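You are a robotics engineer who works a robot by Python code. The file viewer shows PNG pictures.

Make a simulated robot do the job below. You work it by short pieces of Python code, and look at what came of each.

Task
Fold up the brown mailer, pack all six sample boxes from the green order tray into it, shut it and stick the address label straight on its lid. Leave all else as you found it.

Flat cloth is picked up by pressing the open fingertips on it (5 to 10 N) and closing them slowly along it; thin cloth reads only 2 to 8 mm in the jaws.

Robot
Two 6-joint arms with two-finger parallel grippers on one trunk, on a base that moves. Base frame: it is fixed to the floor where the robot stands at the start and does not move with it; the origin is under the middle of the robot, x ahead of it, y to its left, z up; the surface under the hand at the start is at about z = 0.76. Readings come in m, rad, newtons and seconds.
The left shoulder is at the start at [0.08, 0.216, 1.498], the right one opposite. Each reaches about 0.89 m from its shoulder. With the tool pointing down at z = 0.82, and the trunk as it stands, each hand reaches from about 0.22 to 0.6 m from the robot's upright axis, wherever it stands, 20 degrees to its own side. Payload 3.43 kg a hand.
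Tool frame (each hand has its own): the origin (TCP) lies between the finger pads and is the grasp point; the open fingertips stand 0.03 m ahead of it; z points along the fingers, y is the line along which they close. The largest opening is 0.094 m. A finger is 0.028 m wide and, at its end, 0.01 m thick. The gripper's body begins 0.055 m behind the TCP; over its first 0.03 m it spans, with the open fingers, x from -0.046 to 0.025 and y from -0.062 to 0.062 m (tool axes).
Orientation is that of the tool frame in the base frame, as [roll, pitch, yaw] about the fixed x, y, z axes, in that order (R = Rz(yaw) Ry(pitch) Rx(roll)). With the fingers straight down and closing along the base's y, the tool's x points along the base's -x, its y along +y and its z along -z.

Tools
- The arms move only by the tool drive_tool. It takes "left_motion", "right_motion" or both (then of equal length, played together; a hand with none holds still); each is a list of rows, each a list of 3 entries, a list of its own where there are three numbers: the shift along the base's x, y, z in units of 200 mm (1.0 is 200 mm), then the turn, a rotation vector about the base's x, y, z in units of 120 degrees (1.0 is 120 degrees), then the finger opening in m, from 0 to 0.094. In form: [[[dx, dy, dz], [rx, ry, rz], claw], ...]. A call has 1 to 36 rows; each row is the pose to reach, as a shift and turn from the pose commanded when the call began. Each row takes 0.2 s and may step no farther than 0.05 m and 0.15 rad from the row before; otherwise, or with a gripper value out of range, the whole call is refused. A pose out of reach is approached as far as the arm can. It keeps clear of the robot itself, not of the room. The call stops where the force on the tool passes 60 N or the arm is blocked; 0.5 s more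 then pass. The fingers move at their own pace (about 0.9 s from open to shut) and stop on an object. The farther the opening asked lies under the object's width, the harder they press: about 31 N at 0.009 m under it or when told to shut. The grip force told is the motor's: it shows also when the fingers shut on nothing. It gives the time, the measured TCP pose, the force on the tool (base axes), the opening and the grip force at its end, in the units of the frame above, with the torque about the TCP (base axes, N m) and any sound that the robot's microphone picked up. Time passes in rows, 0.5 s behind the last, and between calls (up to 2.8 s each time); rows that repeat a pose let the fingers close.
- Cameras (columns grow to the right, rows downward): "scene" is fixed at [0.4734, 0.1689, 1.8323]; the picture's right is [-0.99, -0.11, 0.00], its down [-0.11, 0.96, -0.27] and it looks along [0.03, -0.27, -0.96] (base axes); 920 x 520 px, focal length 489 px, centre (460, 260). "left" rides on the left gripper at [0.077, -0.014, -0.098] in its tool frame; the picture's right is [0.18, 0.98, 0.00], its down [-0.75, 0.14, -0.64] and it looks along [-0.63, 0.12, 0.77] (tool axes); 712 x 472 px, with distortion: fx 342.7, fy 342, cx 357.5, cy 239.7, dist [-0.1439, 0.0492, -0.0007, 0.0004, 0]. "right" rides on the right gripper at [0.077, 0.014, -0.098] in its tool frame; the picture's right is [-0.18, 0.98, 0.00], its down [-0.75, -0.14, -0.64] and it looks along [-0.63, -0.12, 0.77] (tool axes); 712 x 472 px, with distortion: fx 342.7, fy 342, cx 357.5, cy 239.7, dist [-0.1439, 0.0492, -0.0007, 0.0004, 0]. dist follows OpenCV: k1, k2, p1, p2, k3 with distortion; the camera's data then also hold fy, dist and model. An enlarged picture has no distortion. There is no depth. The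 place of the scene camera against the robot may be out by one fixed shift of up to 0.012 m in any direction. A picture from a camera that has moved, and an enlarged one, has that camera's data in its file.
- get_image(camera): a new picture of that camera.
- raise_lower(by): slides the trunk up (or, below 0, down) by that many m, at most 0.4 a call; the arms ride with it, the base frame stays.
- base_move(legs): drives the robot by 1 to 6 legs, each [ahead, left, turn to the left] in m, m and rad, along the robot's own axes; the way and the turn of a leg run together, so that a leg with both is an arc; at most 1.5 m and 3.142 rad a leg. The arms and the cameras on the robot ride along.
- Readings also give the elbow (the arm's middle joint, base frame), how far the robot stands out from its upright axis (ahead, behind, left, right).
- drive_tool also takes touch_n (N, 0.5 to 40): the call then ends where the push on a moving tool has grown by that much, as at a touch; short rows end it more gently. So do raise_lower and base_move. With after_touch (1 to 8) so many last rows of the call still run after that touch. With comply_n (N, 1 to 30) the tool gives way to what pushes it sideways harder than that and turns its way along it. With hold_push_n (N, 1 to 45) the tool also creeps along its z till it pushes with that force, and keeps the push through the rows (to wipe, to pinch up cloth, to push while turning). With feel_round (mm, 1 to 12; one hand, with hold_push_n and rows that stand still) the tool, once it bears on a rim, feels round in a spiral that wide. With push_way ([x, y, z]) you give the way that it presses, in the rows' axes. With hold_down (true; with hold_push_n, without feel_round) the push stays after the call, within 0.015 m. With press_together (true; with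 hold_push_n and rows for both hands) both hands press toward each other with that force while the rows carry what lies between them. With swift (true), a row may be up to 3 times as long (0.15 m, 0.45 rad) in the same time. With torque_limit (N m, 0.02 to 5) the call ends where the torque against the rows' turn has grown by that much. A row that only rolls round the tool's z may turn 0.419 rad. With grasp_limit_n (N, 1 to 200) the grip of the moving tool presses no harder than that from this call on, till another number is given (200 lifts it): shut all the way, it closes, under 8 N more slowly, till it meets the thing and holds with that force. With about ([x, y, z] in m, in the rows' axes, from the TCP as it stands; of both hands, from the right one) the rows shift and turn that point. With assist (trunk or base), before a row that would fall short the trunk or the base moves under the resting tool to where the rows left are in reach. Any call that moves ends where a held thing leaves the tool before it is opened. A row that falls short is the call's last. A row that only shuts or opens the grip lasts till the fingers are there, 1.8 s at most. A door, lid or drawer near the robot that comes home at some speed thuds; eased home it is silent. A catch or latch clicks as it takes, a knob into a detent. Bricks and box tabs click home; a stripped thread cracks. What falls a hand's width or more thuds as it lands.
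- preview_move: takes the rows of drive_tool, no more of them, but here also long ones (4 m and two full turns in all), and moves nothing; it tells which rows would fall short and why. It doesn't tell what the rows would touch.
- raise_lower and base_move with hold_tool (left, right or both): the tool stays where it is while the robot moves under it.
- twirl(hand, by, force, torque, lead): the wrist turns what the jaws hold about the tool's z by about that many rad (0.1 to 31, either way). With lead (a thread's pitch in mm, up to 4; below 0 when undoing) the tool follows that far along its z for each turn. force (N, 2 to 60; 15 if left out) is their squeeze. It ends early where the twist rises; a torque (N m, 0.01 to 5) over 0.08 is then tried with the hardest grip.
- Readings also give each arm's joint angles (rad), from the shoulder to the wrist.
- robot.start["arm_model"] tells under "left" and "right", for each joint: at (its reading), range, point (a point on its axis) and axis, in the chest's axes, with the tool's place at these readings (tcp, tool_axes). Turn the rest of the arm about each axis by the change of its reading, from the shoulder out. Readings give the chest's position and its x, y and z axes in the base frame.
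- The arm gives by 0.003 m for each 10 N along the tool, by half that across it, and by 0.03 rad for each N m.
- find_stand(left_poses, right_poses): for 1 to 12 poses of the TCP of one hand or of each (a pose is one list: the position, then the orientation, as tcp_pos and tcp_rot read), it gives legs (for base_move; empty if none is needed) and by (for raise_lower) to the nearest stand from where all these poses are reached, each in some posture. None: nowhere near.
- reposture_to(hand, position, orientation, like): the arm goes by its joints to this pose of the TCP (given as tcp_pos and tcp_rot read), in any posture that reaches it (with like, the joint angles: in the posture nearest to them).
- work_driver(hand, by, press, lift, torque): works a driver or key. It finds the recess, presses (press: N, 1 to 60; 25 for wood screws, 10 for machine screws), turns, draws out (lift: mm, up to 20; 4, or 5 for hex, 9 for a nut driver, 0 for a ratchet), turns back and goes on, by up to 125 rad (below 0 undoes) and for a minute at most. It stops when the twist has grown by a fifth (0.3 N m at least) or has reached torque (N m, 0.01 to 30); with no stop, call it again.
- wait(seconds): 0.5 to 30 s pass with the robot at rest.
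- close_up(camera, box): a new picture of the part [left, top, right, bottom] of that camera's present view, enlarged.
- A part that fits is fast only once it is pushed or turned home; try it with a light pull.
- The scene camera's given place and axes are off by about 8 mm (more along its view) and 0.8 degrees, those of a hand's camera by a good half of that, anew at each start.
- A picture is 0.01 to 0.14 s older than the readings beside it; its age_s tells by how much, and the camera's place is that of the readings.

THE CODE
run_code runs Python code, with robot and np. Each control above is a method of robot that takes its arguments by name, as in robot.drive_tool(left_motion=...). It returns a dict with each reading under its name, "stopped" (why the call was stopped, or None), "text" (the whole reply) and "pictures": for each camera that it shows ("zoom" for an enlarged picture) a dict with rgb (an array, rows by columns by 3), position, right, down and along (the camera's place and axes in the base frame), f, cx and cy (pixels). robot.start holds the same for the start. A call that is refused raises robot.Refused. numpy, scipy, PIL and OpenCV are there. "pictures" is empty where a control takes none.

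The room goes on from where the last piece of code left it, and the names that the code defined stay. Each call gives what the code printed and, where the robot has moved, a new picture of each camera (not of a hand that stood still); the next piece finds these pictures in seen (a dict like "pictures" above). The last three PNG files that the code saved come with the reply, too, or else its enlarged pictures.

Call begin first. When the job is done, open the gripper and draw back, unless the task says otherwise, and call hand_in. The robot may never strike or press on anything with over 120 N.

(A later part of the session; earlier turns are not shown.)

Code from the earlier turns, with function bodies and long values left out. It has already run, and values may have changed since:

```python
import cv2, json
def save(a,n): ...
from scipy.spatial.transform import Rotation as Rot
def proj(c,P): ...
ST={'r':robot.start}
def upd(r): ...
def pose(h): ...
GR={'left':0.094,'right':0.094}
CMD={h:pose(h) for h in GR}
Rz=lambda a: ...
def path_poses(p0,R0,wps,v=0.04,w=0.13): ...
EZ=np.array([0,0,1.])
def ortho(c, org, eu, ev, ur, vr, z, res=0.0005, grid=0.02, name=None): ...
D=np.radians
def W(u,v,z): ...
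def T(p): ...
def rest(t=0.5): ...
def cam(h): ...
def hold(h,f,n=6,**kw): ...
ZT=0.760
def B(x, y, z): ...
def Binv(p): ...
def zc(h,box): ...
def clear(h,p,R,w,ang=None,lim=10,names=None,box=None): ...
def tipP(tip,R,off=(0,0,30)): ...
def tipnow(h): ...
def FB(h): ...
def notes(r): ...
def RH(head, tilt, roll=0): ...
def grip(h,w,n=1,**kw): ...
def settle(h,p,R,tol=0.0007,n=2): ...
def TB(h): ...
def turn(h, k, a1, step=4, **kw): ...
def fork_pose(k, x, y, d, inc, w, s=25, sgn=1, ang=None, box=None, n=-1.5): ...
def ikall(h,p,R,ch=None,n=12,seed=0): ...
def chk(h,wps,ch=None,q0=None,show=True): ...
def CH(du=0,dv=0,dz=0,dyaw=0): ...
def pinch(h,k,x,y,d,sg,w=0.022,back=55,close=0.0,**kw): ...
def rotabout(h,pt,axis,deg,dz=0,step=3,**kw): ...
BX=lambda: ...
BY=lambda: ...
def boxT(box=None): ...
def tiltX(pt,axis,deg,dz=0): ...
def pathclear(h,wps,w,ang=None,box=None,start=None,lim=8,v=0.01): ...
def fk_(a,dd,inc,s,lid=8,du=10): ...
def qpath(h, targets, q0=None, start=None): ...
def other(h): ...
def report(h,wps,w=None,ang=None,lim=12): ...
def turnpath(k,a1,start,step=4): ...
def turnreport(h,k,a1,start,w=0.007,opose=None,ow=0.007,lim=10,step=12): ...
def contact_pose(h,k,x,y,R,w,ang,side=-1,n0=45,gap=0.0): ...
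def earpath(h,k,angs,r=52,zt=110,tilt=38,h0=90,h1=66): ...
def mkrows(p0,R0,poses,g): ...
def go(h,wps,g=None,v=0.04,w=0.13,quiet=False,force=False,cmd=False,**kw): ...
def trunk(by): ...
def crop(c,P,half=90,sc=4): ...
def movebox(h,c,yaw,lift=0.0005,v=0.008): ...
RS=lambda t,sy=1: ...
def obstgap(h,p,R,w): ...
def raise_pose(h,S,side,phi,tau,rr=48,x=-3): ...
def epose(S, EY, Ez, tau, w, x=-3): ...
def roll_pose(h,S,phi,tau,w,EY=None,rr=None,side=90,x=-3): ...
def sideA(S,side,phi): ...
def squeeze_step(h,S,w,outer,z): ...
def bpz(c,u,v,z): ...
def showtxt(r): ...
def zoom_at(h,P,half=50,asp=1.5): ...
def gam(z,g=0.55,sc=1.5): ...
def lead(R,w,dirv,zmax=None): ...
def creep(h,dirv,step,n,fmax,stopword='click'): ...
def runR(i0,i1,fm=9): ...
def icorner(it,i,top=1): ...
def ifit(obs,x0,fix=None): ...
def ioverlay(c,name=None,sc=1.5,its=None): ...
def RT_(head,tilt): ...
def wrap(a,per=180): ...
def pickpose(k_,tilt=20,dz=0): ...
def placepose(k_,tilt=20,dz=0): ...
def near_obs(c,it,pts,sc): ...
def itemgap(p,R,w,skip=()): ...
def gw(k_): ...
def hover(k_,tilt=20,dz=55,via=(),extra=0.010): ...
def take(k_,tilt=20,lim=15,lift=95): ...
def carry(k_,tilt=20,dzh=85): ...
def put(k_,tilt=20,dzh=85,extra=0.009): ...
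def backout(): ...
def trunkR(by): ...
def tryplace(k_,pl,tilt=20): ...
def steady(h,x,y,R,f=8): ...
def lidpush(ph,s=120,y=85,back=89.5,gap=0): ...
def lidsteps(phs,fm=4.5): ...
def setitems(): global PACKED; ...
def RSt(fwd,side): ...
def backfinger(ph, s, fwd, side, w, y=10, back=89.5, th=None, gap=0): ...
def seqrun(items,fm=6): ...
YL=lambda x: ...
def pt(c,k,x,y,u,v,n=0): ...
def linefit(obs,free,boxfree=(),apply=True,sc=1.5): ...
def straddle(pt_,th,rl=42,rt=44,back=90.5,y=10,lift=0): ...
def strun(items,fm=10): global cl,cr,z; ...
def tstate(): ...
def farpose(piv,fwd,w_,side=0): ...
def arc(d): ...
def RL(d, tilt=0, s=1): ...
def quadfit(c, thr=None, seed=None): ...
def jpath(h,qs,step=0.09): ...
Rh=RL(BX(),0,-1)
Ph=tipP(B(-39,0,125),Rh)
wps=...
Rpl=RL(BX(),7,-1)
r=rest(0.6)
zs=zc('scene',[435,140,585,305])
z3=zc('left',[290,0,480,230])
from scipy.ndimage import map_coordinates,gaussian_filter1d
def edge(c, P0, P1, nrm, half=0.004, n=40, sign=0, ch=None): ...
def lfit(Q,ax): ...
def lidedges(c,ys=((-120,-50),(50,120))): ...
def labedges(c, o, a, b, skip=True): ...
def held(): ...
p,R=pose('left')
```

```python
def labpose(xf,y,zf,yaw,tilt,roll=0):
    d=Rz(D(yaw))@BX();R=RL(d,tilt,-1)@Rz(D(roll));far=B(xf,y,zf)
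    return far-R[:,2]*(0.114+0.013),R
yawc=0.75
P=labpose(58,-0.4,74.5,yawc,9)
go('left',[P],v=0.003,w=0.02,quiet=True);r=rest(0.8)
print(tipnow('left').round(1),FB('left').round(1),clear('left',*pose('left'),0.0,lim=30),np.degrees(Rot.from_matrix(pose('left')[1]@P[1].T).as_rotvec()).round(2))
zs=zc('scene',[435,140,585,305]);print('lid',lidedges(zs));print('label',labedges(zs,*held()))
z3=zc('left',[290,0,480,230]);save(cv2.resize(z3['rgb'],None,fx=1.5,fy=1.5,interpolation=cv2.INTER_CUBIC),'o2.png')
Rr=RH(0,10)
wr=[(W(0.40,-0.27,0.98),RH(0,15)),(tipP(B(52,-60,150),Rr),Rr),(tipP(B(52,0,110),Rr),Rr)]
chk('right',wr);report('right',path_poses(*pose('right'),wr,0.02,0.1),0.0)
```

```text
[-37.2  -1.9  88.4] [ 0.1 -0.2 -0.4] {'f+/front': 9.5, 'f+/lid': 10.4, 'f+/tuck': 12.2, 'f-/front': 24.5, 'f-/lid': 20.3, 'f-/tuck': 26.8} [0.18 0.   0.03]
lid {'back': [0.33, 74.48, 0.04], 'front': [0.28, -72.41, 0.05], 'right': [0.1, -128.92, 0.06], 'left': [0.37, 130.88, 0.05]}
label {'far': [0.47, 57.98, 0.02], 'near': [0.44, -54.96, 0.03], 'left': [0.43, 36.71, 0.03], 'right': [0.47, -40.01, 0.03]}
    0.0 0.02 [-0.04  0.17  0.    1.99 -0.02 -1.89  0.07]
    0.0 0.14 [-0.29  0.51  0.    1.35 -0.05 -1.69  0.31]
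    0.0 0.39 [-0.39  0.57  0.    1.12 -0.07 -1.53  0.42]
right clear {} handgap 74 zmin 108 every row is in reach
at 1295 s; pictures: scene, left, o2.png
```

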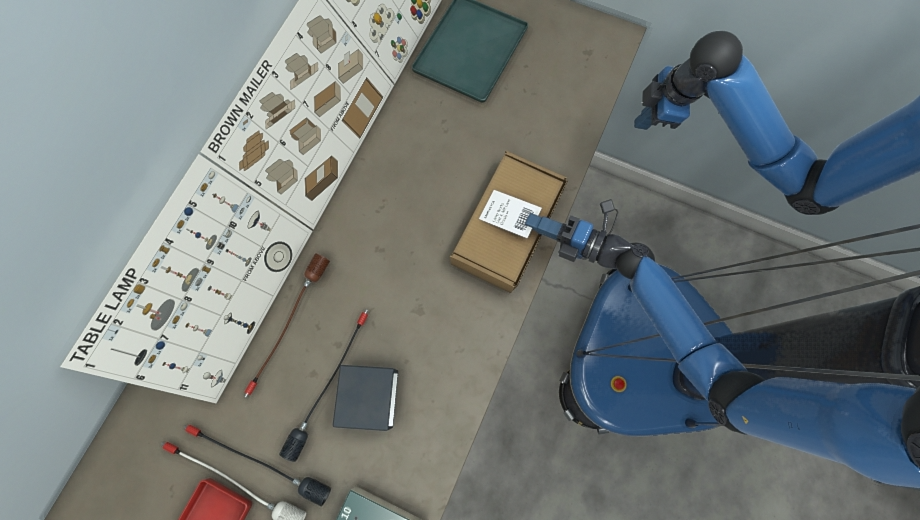

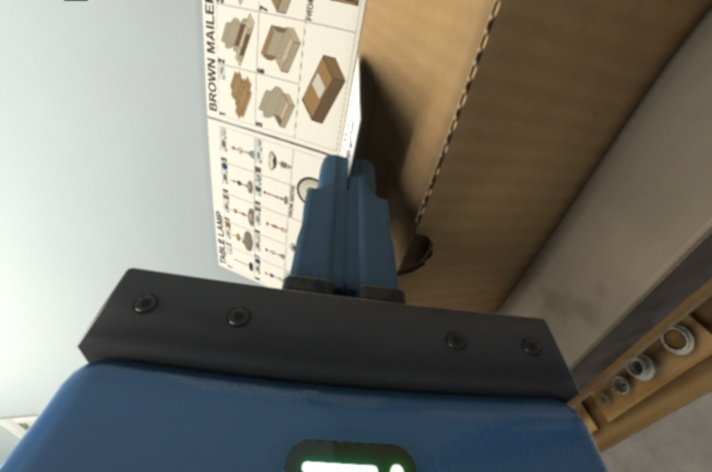

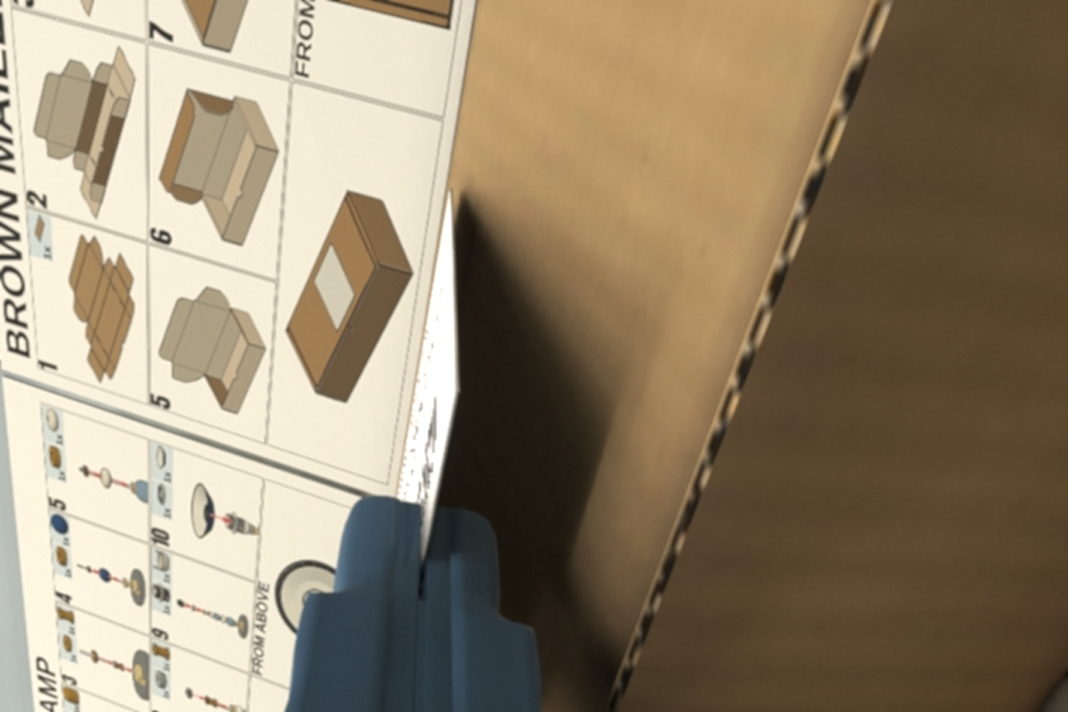

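```python
P=labpose(58,0.3,72.0,0.58,9)
go('left',[P],v=0.001,w=0.02,quiet=True);r=rest(0.8)
def lshow():
    global zs,z3
    p,R=pose('left');print('far edge',Binv(p+R[:,2]*0.127).round(1),tipnow('left').round(1),FB('left').round(1),ST['r']['left_ft_torque'],np.degrees(Rot.from_matrix(R@P[1].T).as_rotvec()).round(2))
    zs=zc('scene',[435,140,585,305]);print('lid',lidedges(zs));print('label',labedges(zs,*held()))
    z3=zc('left',[320,30,410,130]);save(cv2.resize(z3['rgb'],None,fx=1.5,fy=1.5,interpolation=cv2.INTER_CUBIC),'o2.png')
lshow()
```

```text
far edge [58.7 -0.7 72.2] [-37.1  -2.1  87.5] [ 0.1  0.2 -0.2] [0.03, 0.0, 0.01] [0.18 0.   0.2 ]
lid {'back': [0.33, 74.48, 0.04], 'front': [0.28, -72.41, 0.05], 'right': [0.1, -128.92, 0.07], 'left': [0.37, 130.88, 0.05]}
label {'far': [0.45, 57.76, 0.02], 'near': [0.43, -55.24, 0.02], 'left': [0.44, 37.41, 0.04], 'right': [0.48, -39.39, 0.03]}
at 1296 s; pictures: scene, o2.png
```

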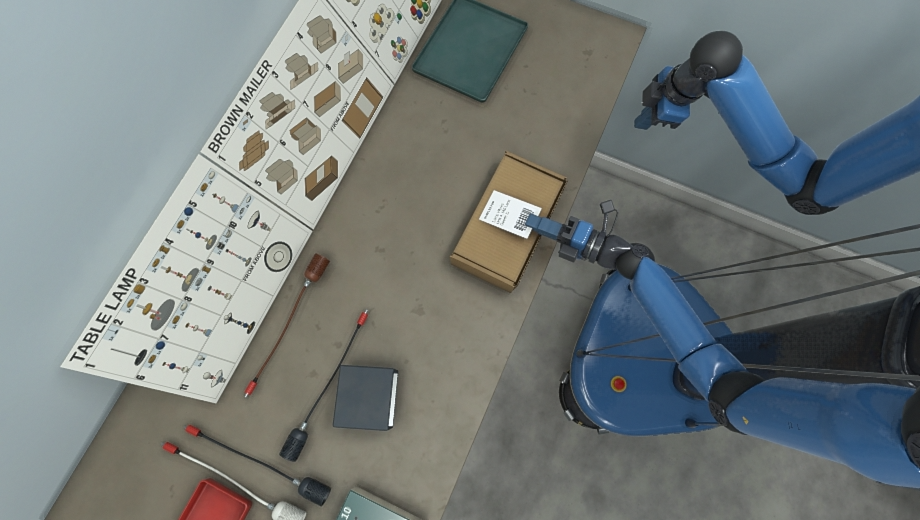

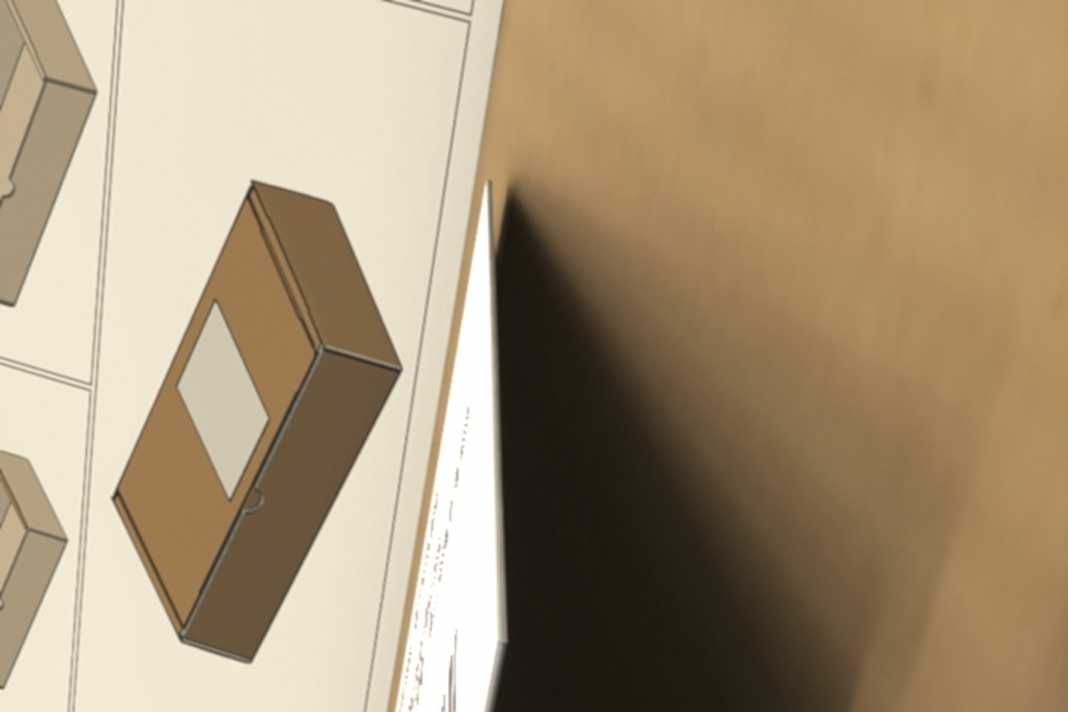

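```python
Rr=RH(0,10)
wr=[(W(0.40,-0.27,0.97),RH(0,17)),(tipP(B(62,-60,150),Rr),Rr),(tipP(B(62,-0.7,110),Rr),Rr),(tipP(B(62,-0.7,90),Rr),Rr)]
report('right',path_poses(*pose('right'),wr,0.02,0.1),0.036)
go('right',wr[:3],g=0.036,v=0.03,quiet=True);go('right',wr[3:],v=0.008,quiet=True);r=rest(0.6)
print(tipnow('right').round(1),FB('right').round(1),r['right_joint angles'],r['right_elbow'],r['left_elbow'])
lshow()
cr=cam('right');save(cv2.resize(cr['rgb'],None,fx=1.5,fy=1.5,interpolation=cv2.INTER_CUBIC),'o1.png')
```

```text
right clear {} handgap 74 zmin 88 every row is in reach
[61.8 -0.6 89.7] [-0.3  0.2  0.1] [-0.38, 0.597, 0.0, 1.007, -0.066, -1.44, 0.412] [0.1121, -0.2451, 1.1066] [0.0203, 0.1247, 1.0237]
far edge [57.5 -0.5 72.7] [-38.3  -1.8  88. ] [ 0.3 -0.1 -0.2] [-0.01, 0.01, 0.02] [0.08 0.04 0.2 ]
lid {'back': [0.22, 74.31, 0.06], 'front': [0.29, -72.38, 0.06], 'right': [0.05, -128.14, 2.22], 'left': [0.37, 130.89, 0.05]}
label {'far': [0.96, 57.9, 1.85], 'near': [-0.82, -56.14, 0.11], 'left': [0.42, 37.6, 0.03], 'right': [1.06, -39.06, 0.26]}
at 1301 s; pictures: scene, right, o2.png, o1.png
```

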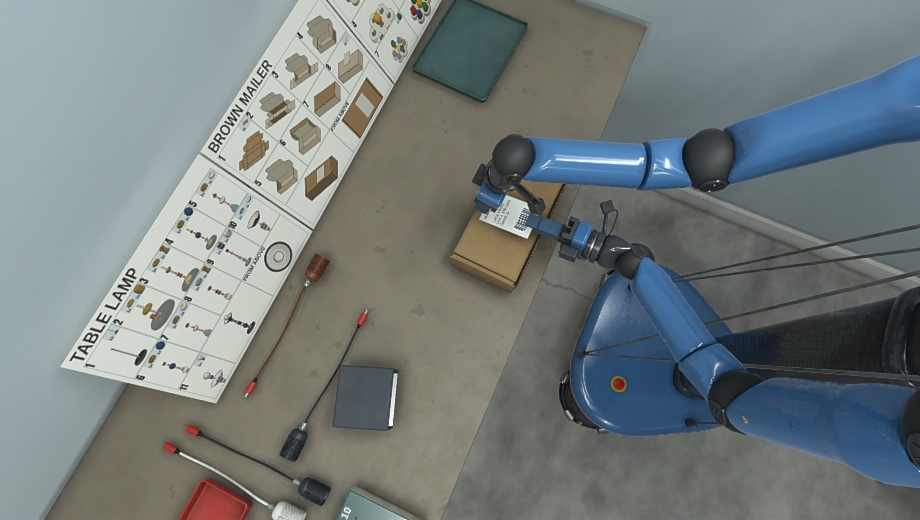

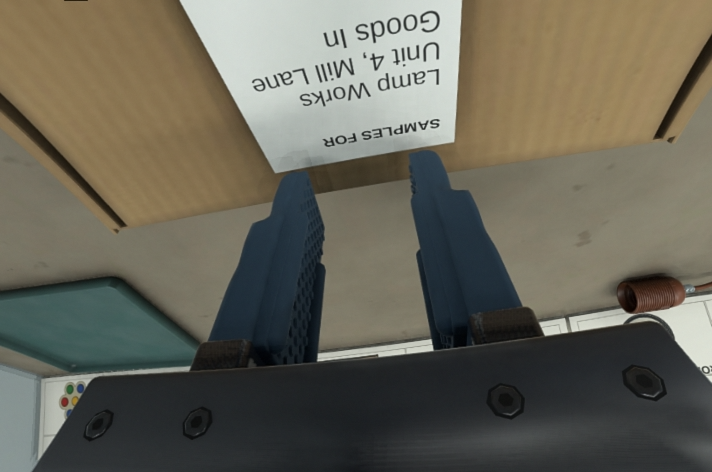

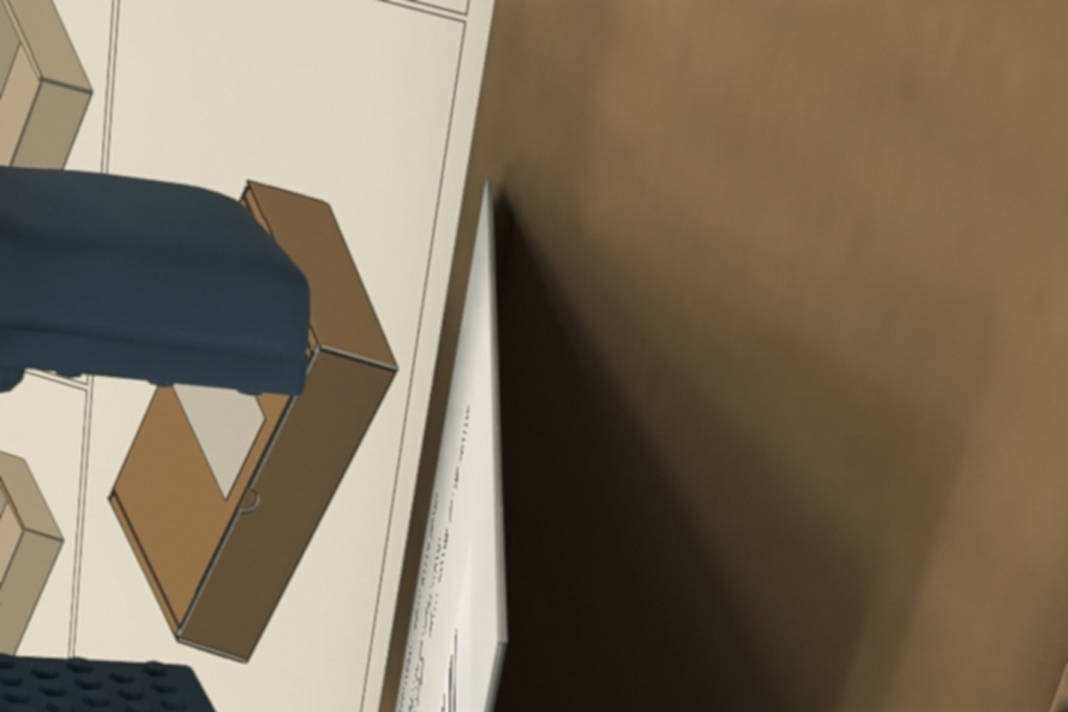

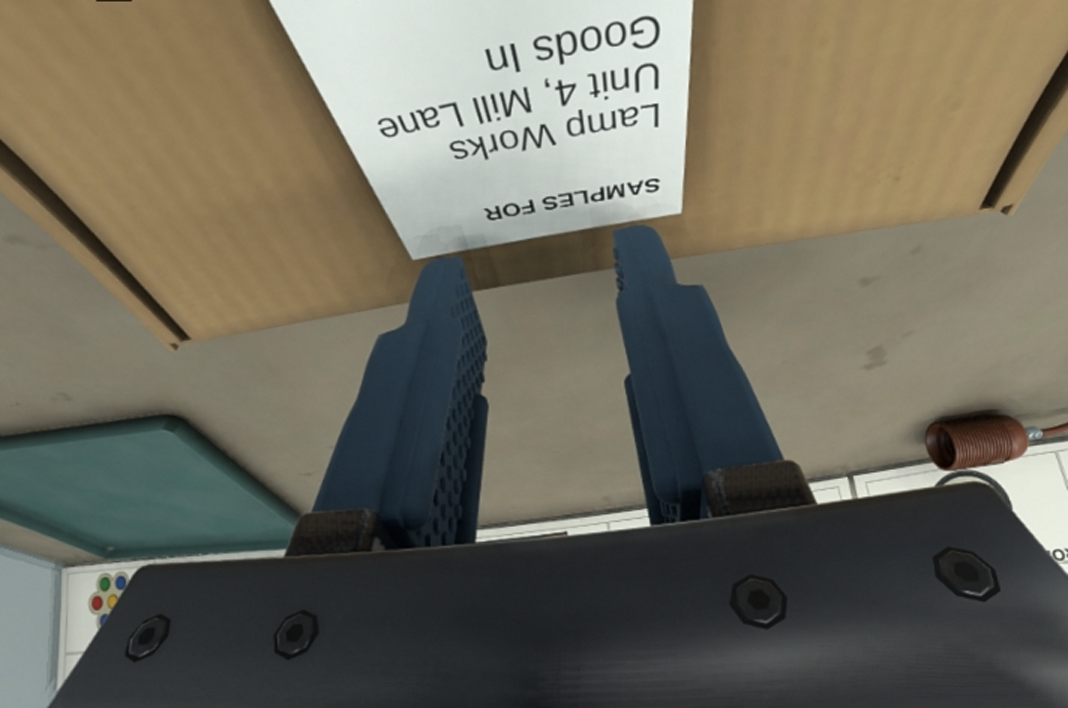

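```python
P=labpose(58,0.3,69.6,0.5,9)
go('left',[P],v=0.0008,w=0.02,quiet=True,cmd=True);r=rest(1.0)
lshow()
cr=cam('right');save(cv2.resize(cr['rgb'],None,fx=1.5,fy=1.5,interpolation=cv2.INTER_CUBIC),'o1.png')
```

```text
far edge [59.2 -1.7 70.8] [-36.6  -2.4  85.9] [-0.2  0.3  0.6] [-0.02, -0.09, 0.06] [ 0.04 -0.07 -0.06]
lid {'back': [0.26, 74.37, 0.06], 'front': [0.29, -72.38, 0.06], 'right': [-0.98, -128.07, 2.01], 'left': [0.37, 130.89, 0.05]}
label {'far': [2.11, 58.95, 1.23], 'near': [4.5, -52.82, 0.37], 'left': [-0.11, 36.99, 0.03], 'right': [1.16, -39.84, 0.32]}
at 1303 s; pictures: scene, o2.png, o1.png
```

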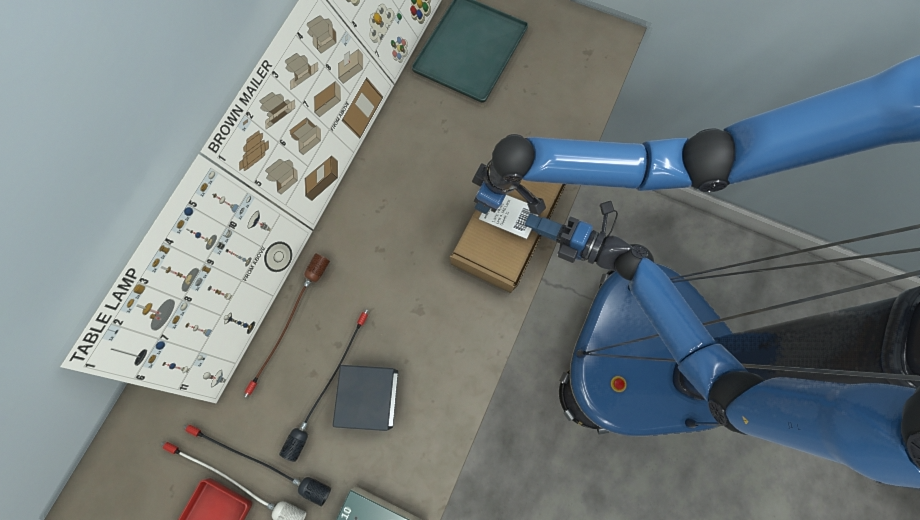

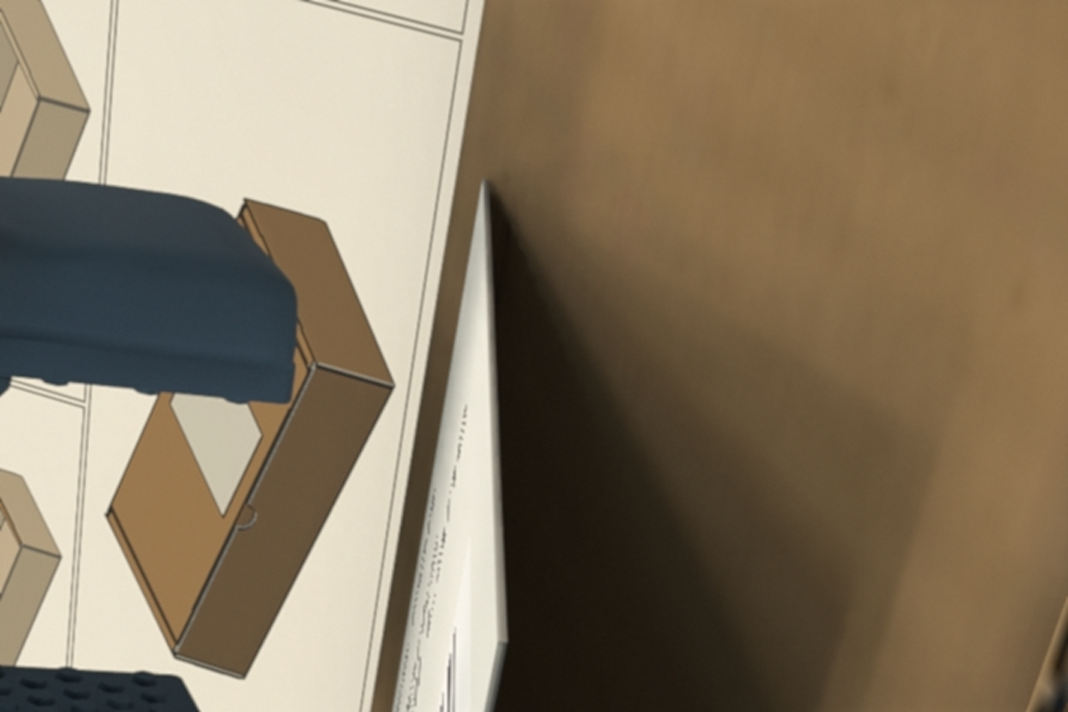

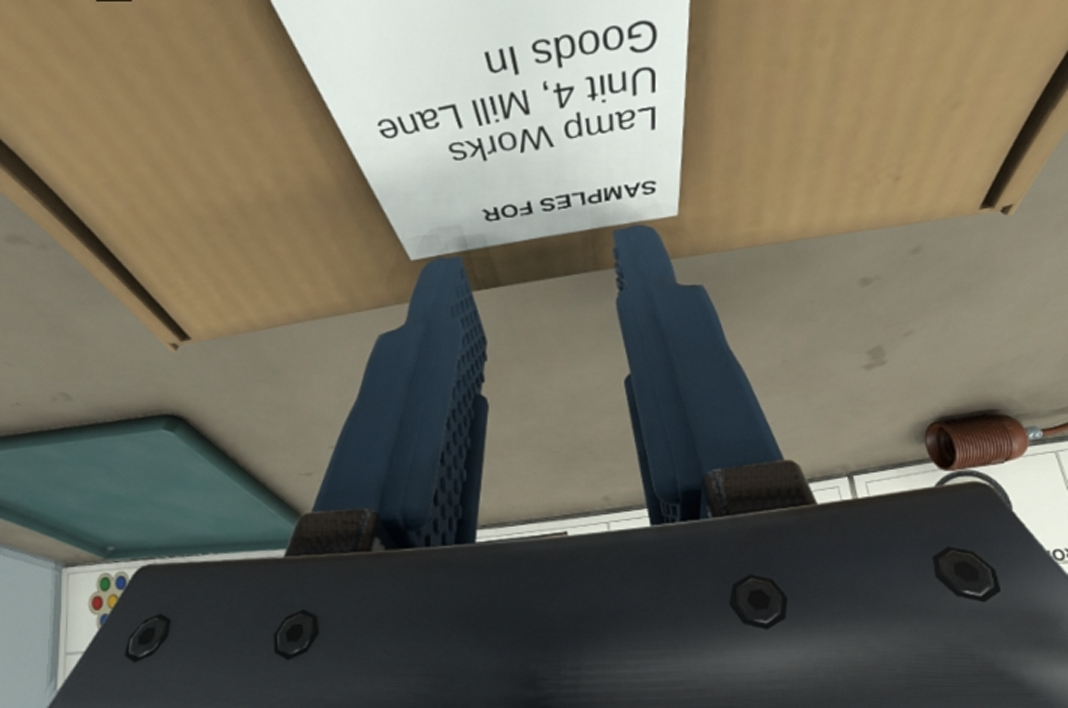

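```python
Pr=tipP(B(61,-1.5,80),Rr)
go('right',[(Pr,Rr)],v=0.004,quiet=True)
r=go('right',[(tipP(B(61,-1.5,70),Rr),Rr)],v=0.0012,touch_n=2.0,quiet=True);notes(r)
r=rest(0.6);print(tipnow('right').round(1),FB('right').round(1),FB('left').round(1),r['left_ft_torque'])
r=hold('right',5,n=7,hold_down=True,push_way=[0,0,-1]);notes(r);r=rest(0.6)
print(tipnow('right').round(1),FB('right').round(1),r['right_ft_torque'],FB('left').round(1),r['left_ft_torque'],r['left_gripper_width'])
lshow()
cr=cam('right');save(cv2.resize(cr['rgb'],None,fx=1.5,fy=1.5,interpolation=cv2.INTER_CUBIC),'o1.png')
```

```text
>> ["stopped in row 6 (right hand): the force on the tool changed by as much as was asked; the commanded pose now lies on the row's line, as far along as the tool got"]
  >> ["stopped in row 6 (right hand): the force on the tool changed by as much as was asked; the commanded pose now lies on the row's line, as far along as the tool got"]
[60.8 -1.6 75.9] [ 0.3 -0.2  1.2] [-0.3  0.1  0.4] [-0.06, -0.04, 0.01]
[60.6 -1.6 75.7] [-0.8 -0.3  5.3] [-0.02, 0.06, 0.01] [0.7 0.4 0. ] [-0.08, -0.04, 0.0] 0.0
far edge [59.1 -1.7 70.7] [-36.7  -2.5  86. ] [0.7 0.4 0. ] [-0.08, -0.04, 0.0] [ 0.08  0.04 -0.06]
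lid {'back': [0.31, 74.42, 0.04], 'front': [0.29, -72.38, 0.05], 'right': [-0.51, -127.64, 1.88], 'left': [0.37, 130.89, 0.05]}
label {'far': [2.71, 58.59, 2.26], 'near': [2.99, -53.55, 0.28], 'left': [-0.16, 36.9, 0.04], 'right': [-0.81, -39.71, 0.25]}
at 1309 s; pictures: scene, right, o2.png, o1.png
```

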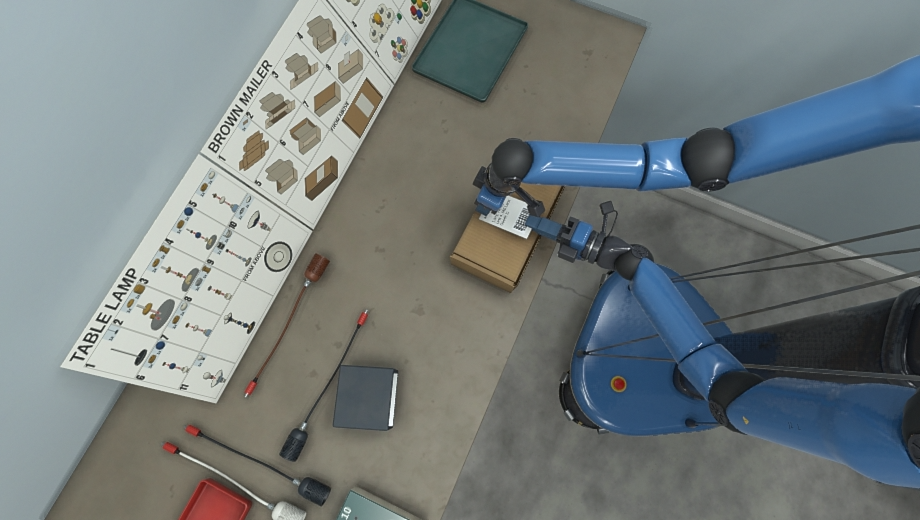

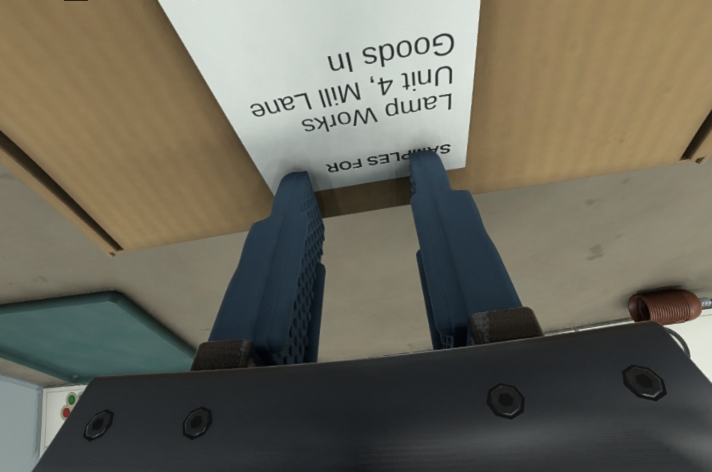

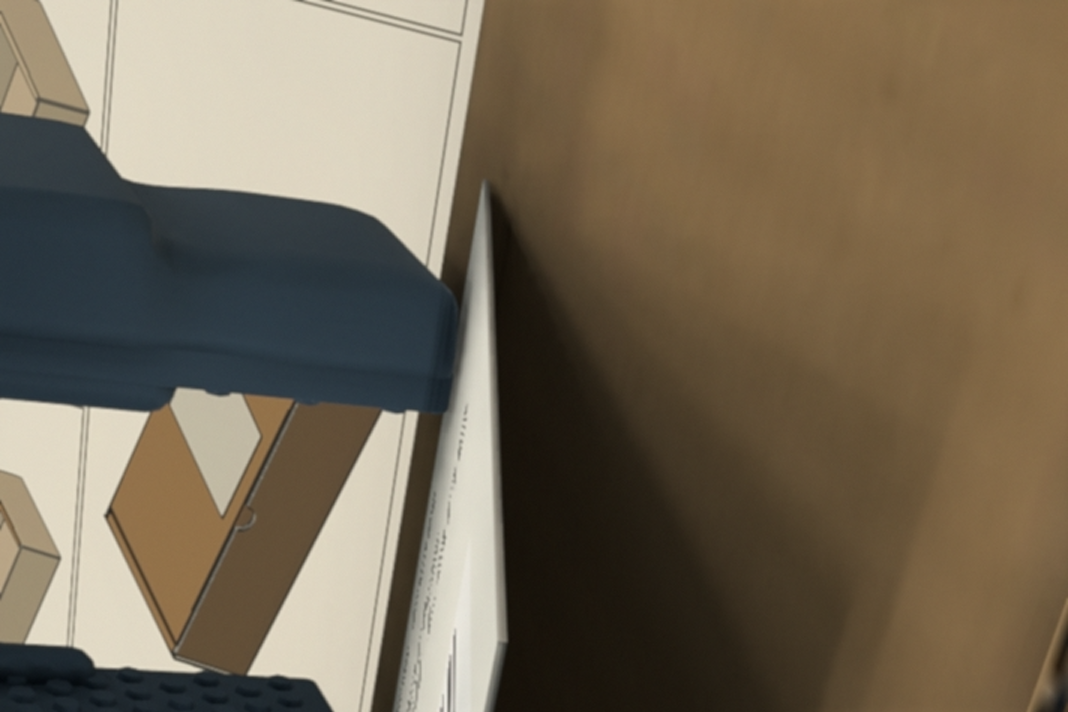

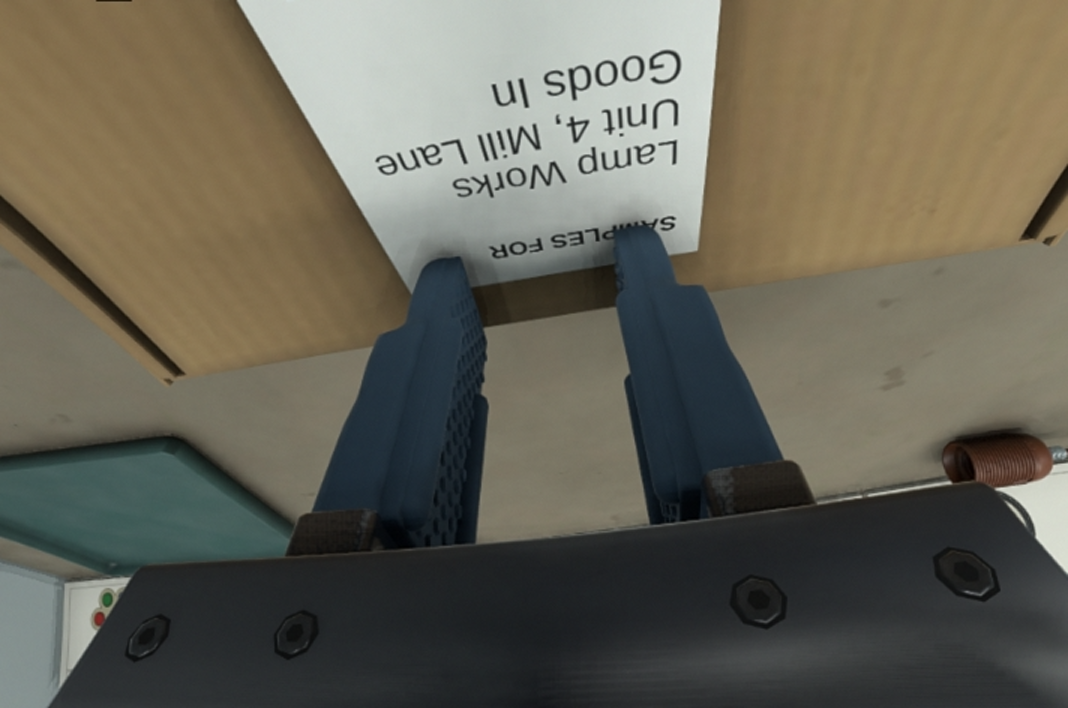

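```python
r=grip('left',0.005,n=3);r=rest(1.0)
print(r['left_gripper_width'],FB('right').round(1),FB('left').round(1),r['left_ft_torque'],clear('left',*pose('left'),0.005,lim=12))
lshow()
z3=zc('left',[290,0,480,230]);save(cv2.resize(z3['rgb'],None,fx=1.5,fy=1.5,interpolation=cv2.INTER_CUBIC),'o2.png')
cr=cam('right');save(cv2.resize(cr['rgb'],None,fx=1.5,fy=1.5,interpolation=cv2.INTER_CUBIC),'o1.png')
```

```text
0.004 [-0.2 -0.5  5.4] [-0.2  0.1 -0.5] [0.01, 0.02, -0.02] {'f+/front': 4.5, 'f+/lid': 5.6, 'f+/tuck': 7.3}
far edge [58.8 -1.7 70.8] [-37.   -2.5  85.9] [-0.2  0.1 -0.5] [0.01, 0.02, -0.02] [ 0.04 -0.07 -0.06]
lid {'back': [0.22, 74.3, 0.06], 'front': [0.29, -72.38, 0.06], 'right': [-0.01, -128.17, 2.14], 'left': [0.36, 130.89, 0.05]}
label {'far': [0.85, 57.97, 2.59], 'near': [0.54, -54.91, 0.05], 'left': [-0.47, 37.31, 0.03], 'right': [-0.72, -39.32, 0.28]}
at 1311 s; pictures: scene, left, o2.png, o1.png
```

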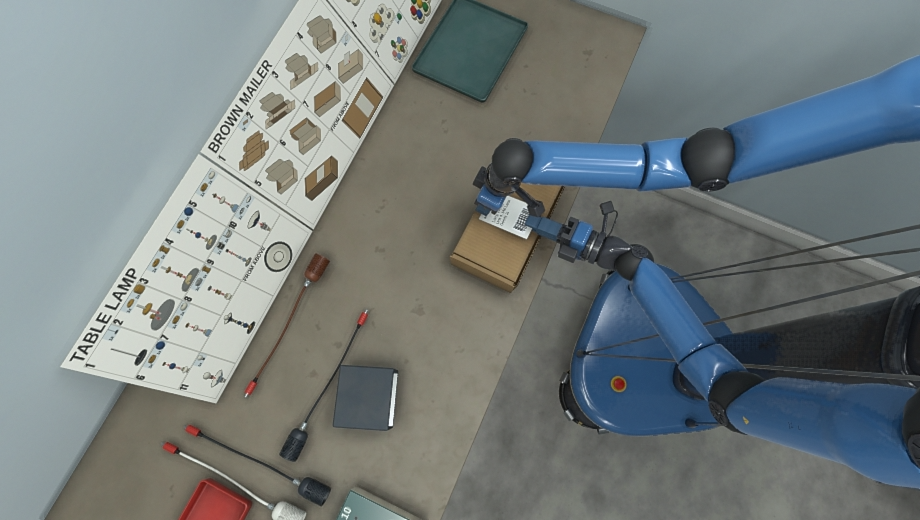

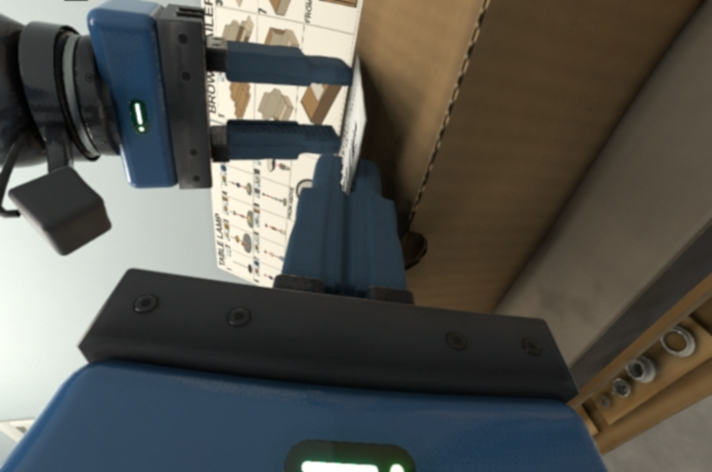

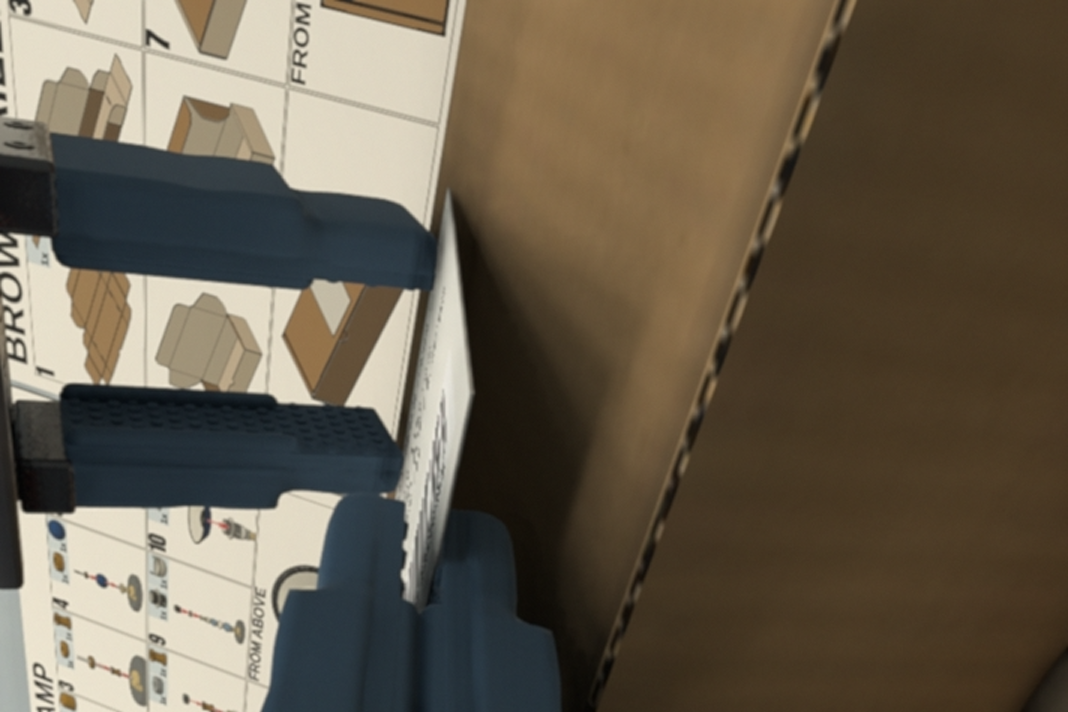

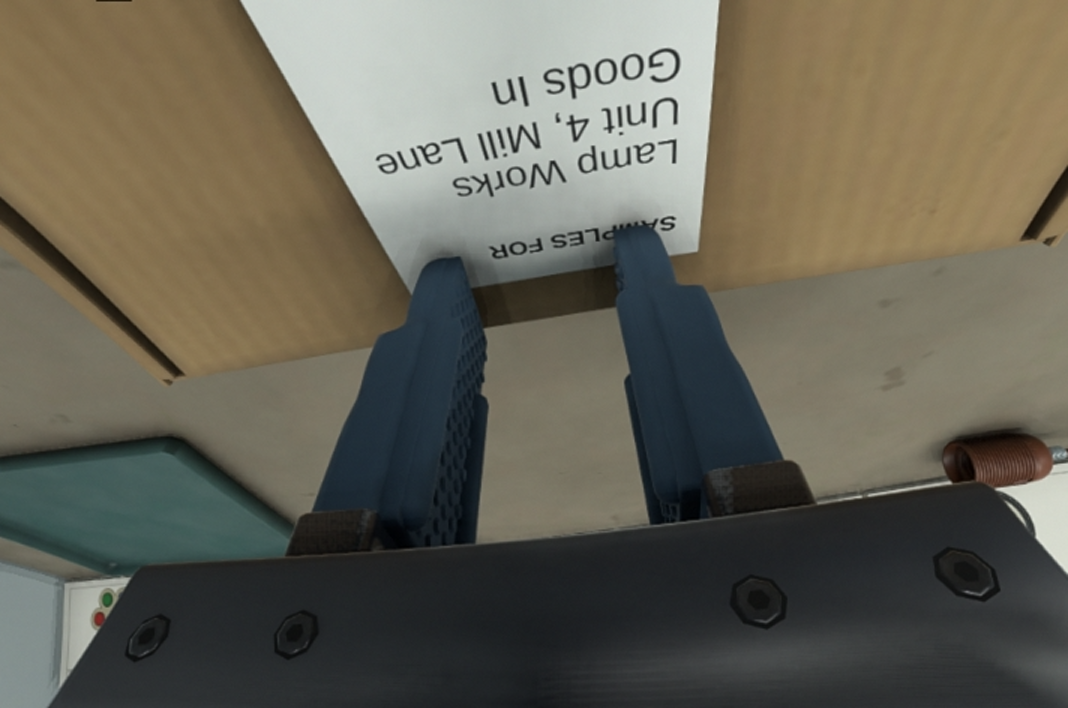

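```python
p,R=CMD['left'];dback=-(Rz(D(0.3))@BX())
for s in (0.010,0.022):
    r=go('left',[(p+dback*s+EZ*s*0.1,R)],v=0.001,quiet=True,cmd=True);r=rest(1.0);notes(r)
    print(s,tipnow('left').round(1),FB('left').round(1),FB('right').round(1),tipnow('right').round(1))
zs=zc('scene',[435,140,585,305]);print('lid',lidedges(zs))
def flatlab(c): return labedges(c,B(-56,-1,68.0),(B(58,-1,70)-B(-56,-1,68.0))/0.114,BY())
print(flatlab(zs))
im=ortho(zs,B(0,0,0),BX(),BY(),(-0.095,0.095),(-0.155,0.155),ZT+0.069,res=0.00025,grid=0.01,name='o3.png')
z3=zc('left',[290,0,480,230]);save(cv2.resize(z3['rgb'],None,fx=1.5,fy=1.5,interpolation=cv2.INTER_CUBIC),'o2.png')
```

```text
0.01 [-47.3  -1.5  86.4] [ 0.3  0.2 -0.6] [-0.4 -0.1  5.4] [60.7 -1.5 75.5]
0.022 [-59.2  -2.2  87.6] [ 0.   0.2 -0.2] [-0.5 -0.7  5.1] [60.5 -3.5 73. ]
lid {'back': [0.26, 74.36, 0.04], 'front': [0.3, -72.37, 0.05], 'right': [-0.32, -128.02, 2.21], 'left': [0.36, 130.9, 0.05]}
{'far': [0.66, 57.93, 2.25], 'near': [-1.15, -56.94, 0.09], 'left': [-0.09, 36.73, 0.02], 'right': [-0.4, -39.86, 0.16]}
at 1318 s; pictures: scene, left, o3.png, o2.png
```

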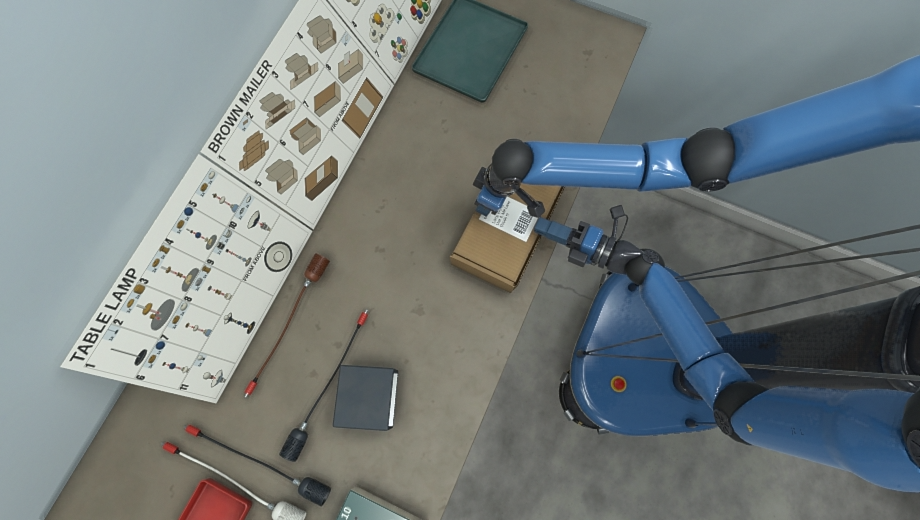

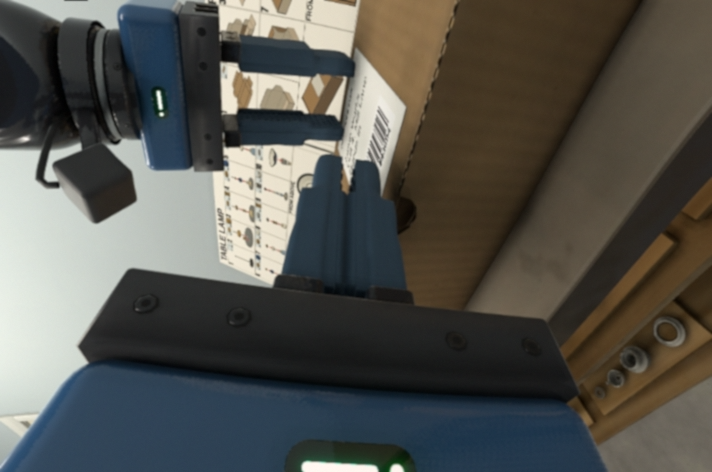

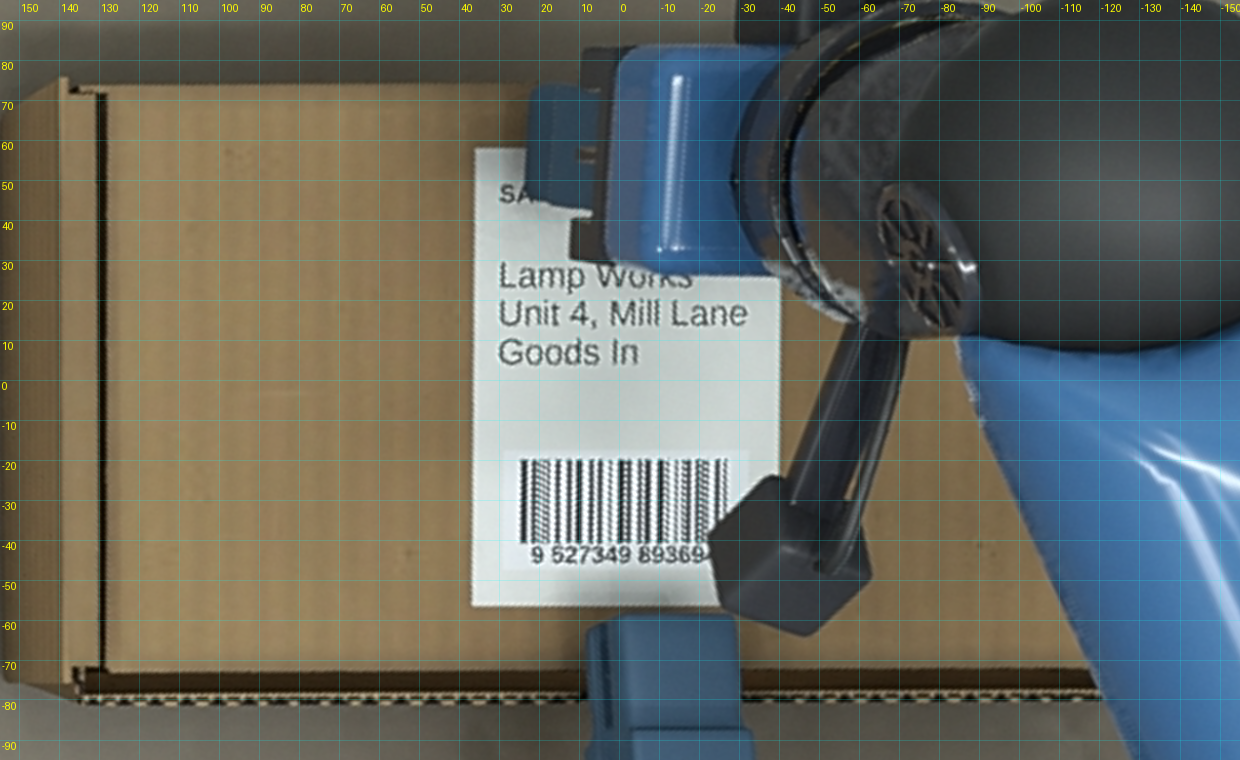

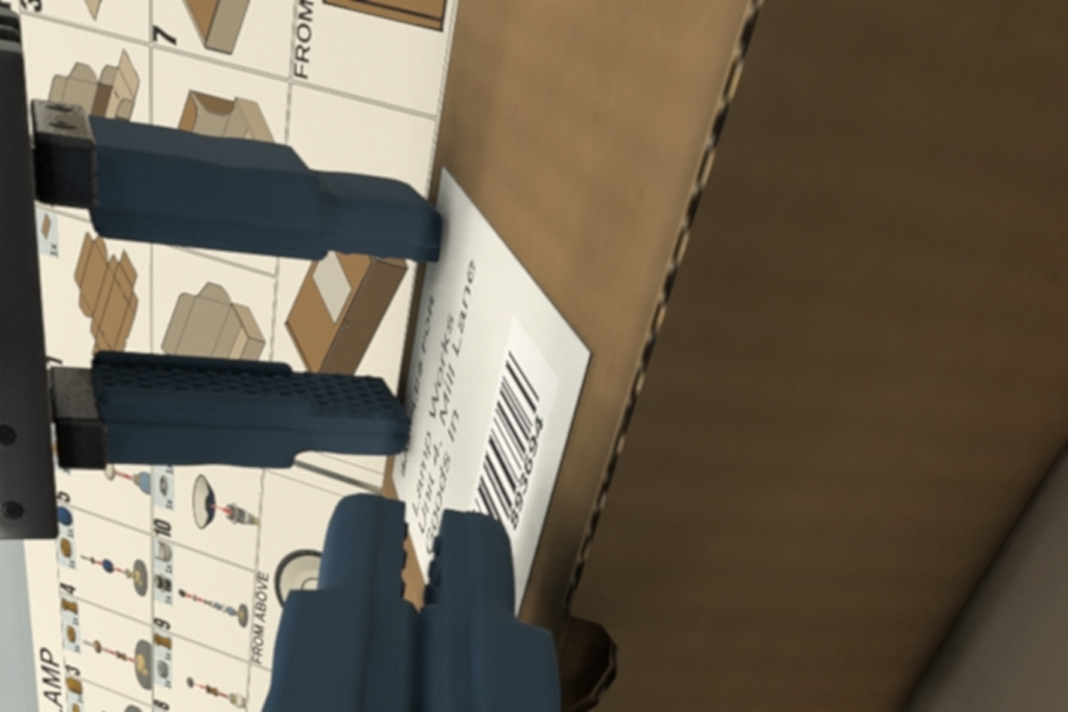

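```python
p,R=pose('left')
R2=RL(Rz(D(12))@BX(),5,-1)
wl=[(p-BX()*0.015+EZ*0.02,R),(tipP(B(-90,120,120),R),R),(tipP(B(-90,260,130),R2),R2)]
report('left',path_poses(p,R,wl,0.02,0.1),0.005)
go('left',wl[:1],v=0.008,quiet=True);go('left',wl[1:],v=0.025,quiet=True)
r=hold('right',12,n=12,push_way=[0,0,-1]);notes(r);r=rest(1.5);print(FB('right').round(1),tipnow('right').round(1))
p,R=pose('right');go('right',[(p+EZ*0.012,R)],v=0.003,quiet=True);r=rest(0.6);print(FB('right').round(1),tipnow('right').round(1))
zs=zc('scene',[435,140,585,305]);print('lid',lidedges(zs));print(flatlab(zs))
im=ortho(zs,B(0,0,0),BX(),BY(),(-0.095,0.095),(-0.155,0.155),ZT+0.069,res=0.00025,grid=0.01,name='o3.png')
```

```text
left clear {} handgap 60 zmin 61 every row is in reach
[-1.8 -1.6 12.1] [60.6 -3.5 72.8]
[ 0.1 -0.  -0.1] [59.9 -2.2 78.6]
lid {'back': [-0.15, 73.77, 0.2], 'front': [0.29, -72.35, 0.07], 'right': [0.39, -128.26, 2.15], 'left': [0.36, 130.93, 0.05]}
{'far': [-0.81, 57.12, 1.42], 'near': [-0.63, -56.67, 0.05], 'left': [-0.14, 36.75, 0.03], 'right': [-2.5, -39.88, 0.69]}
at 1328 s; pictures: scene, right, left, o3.png
```

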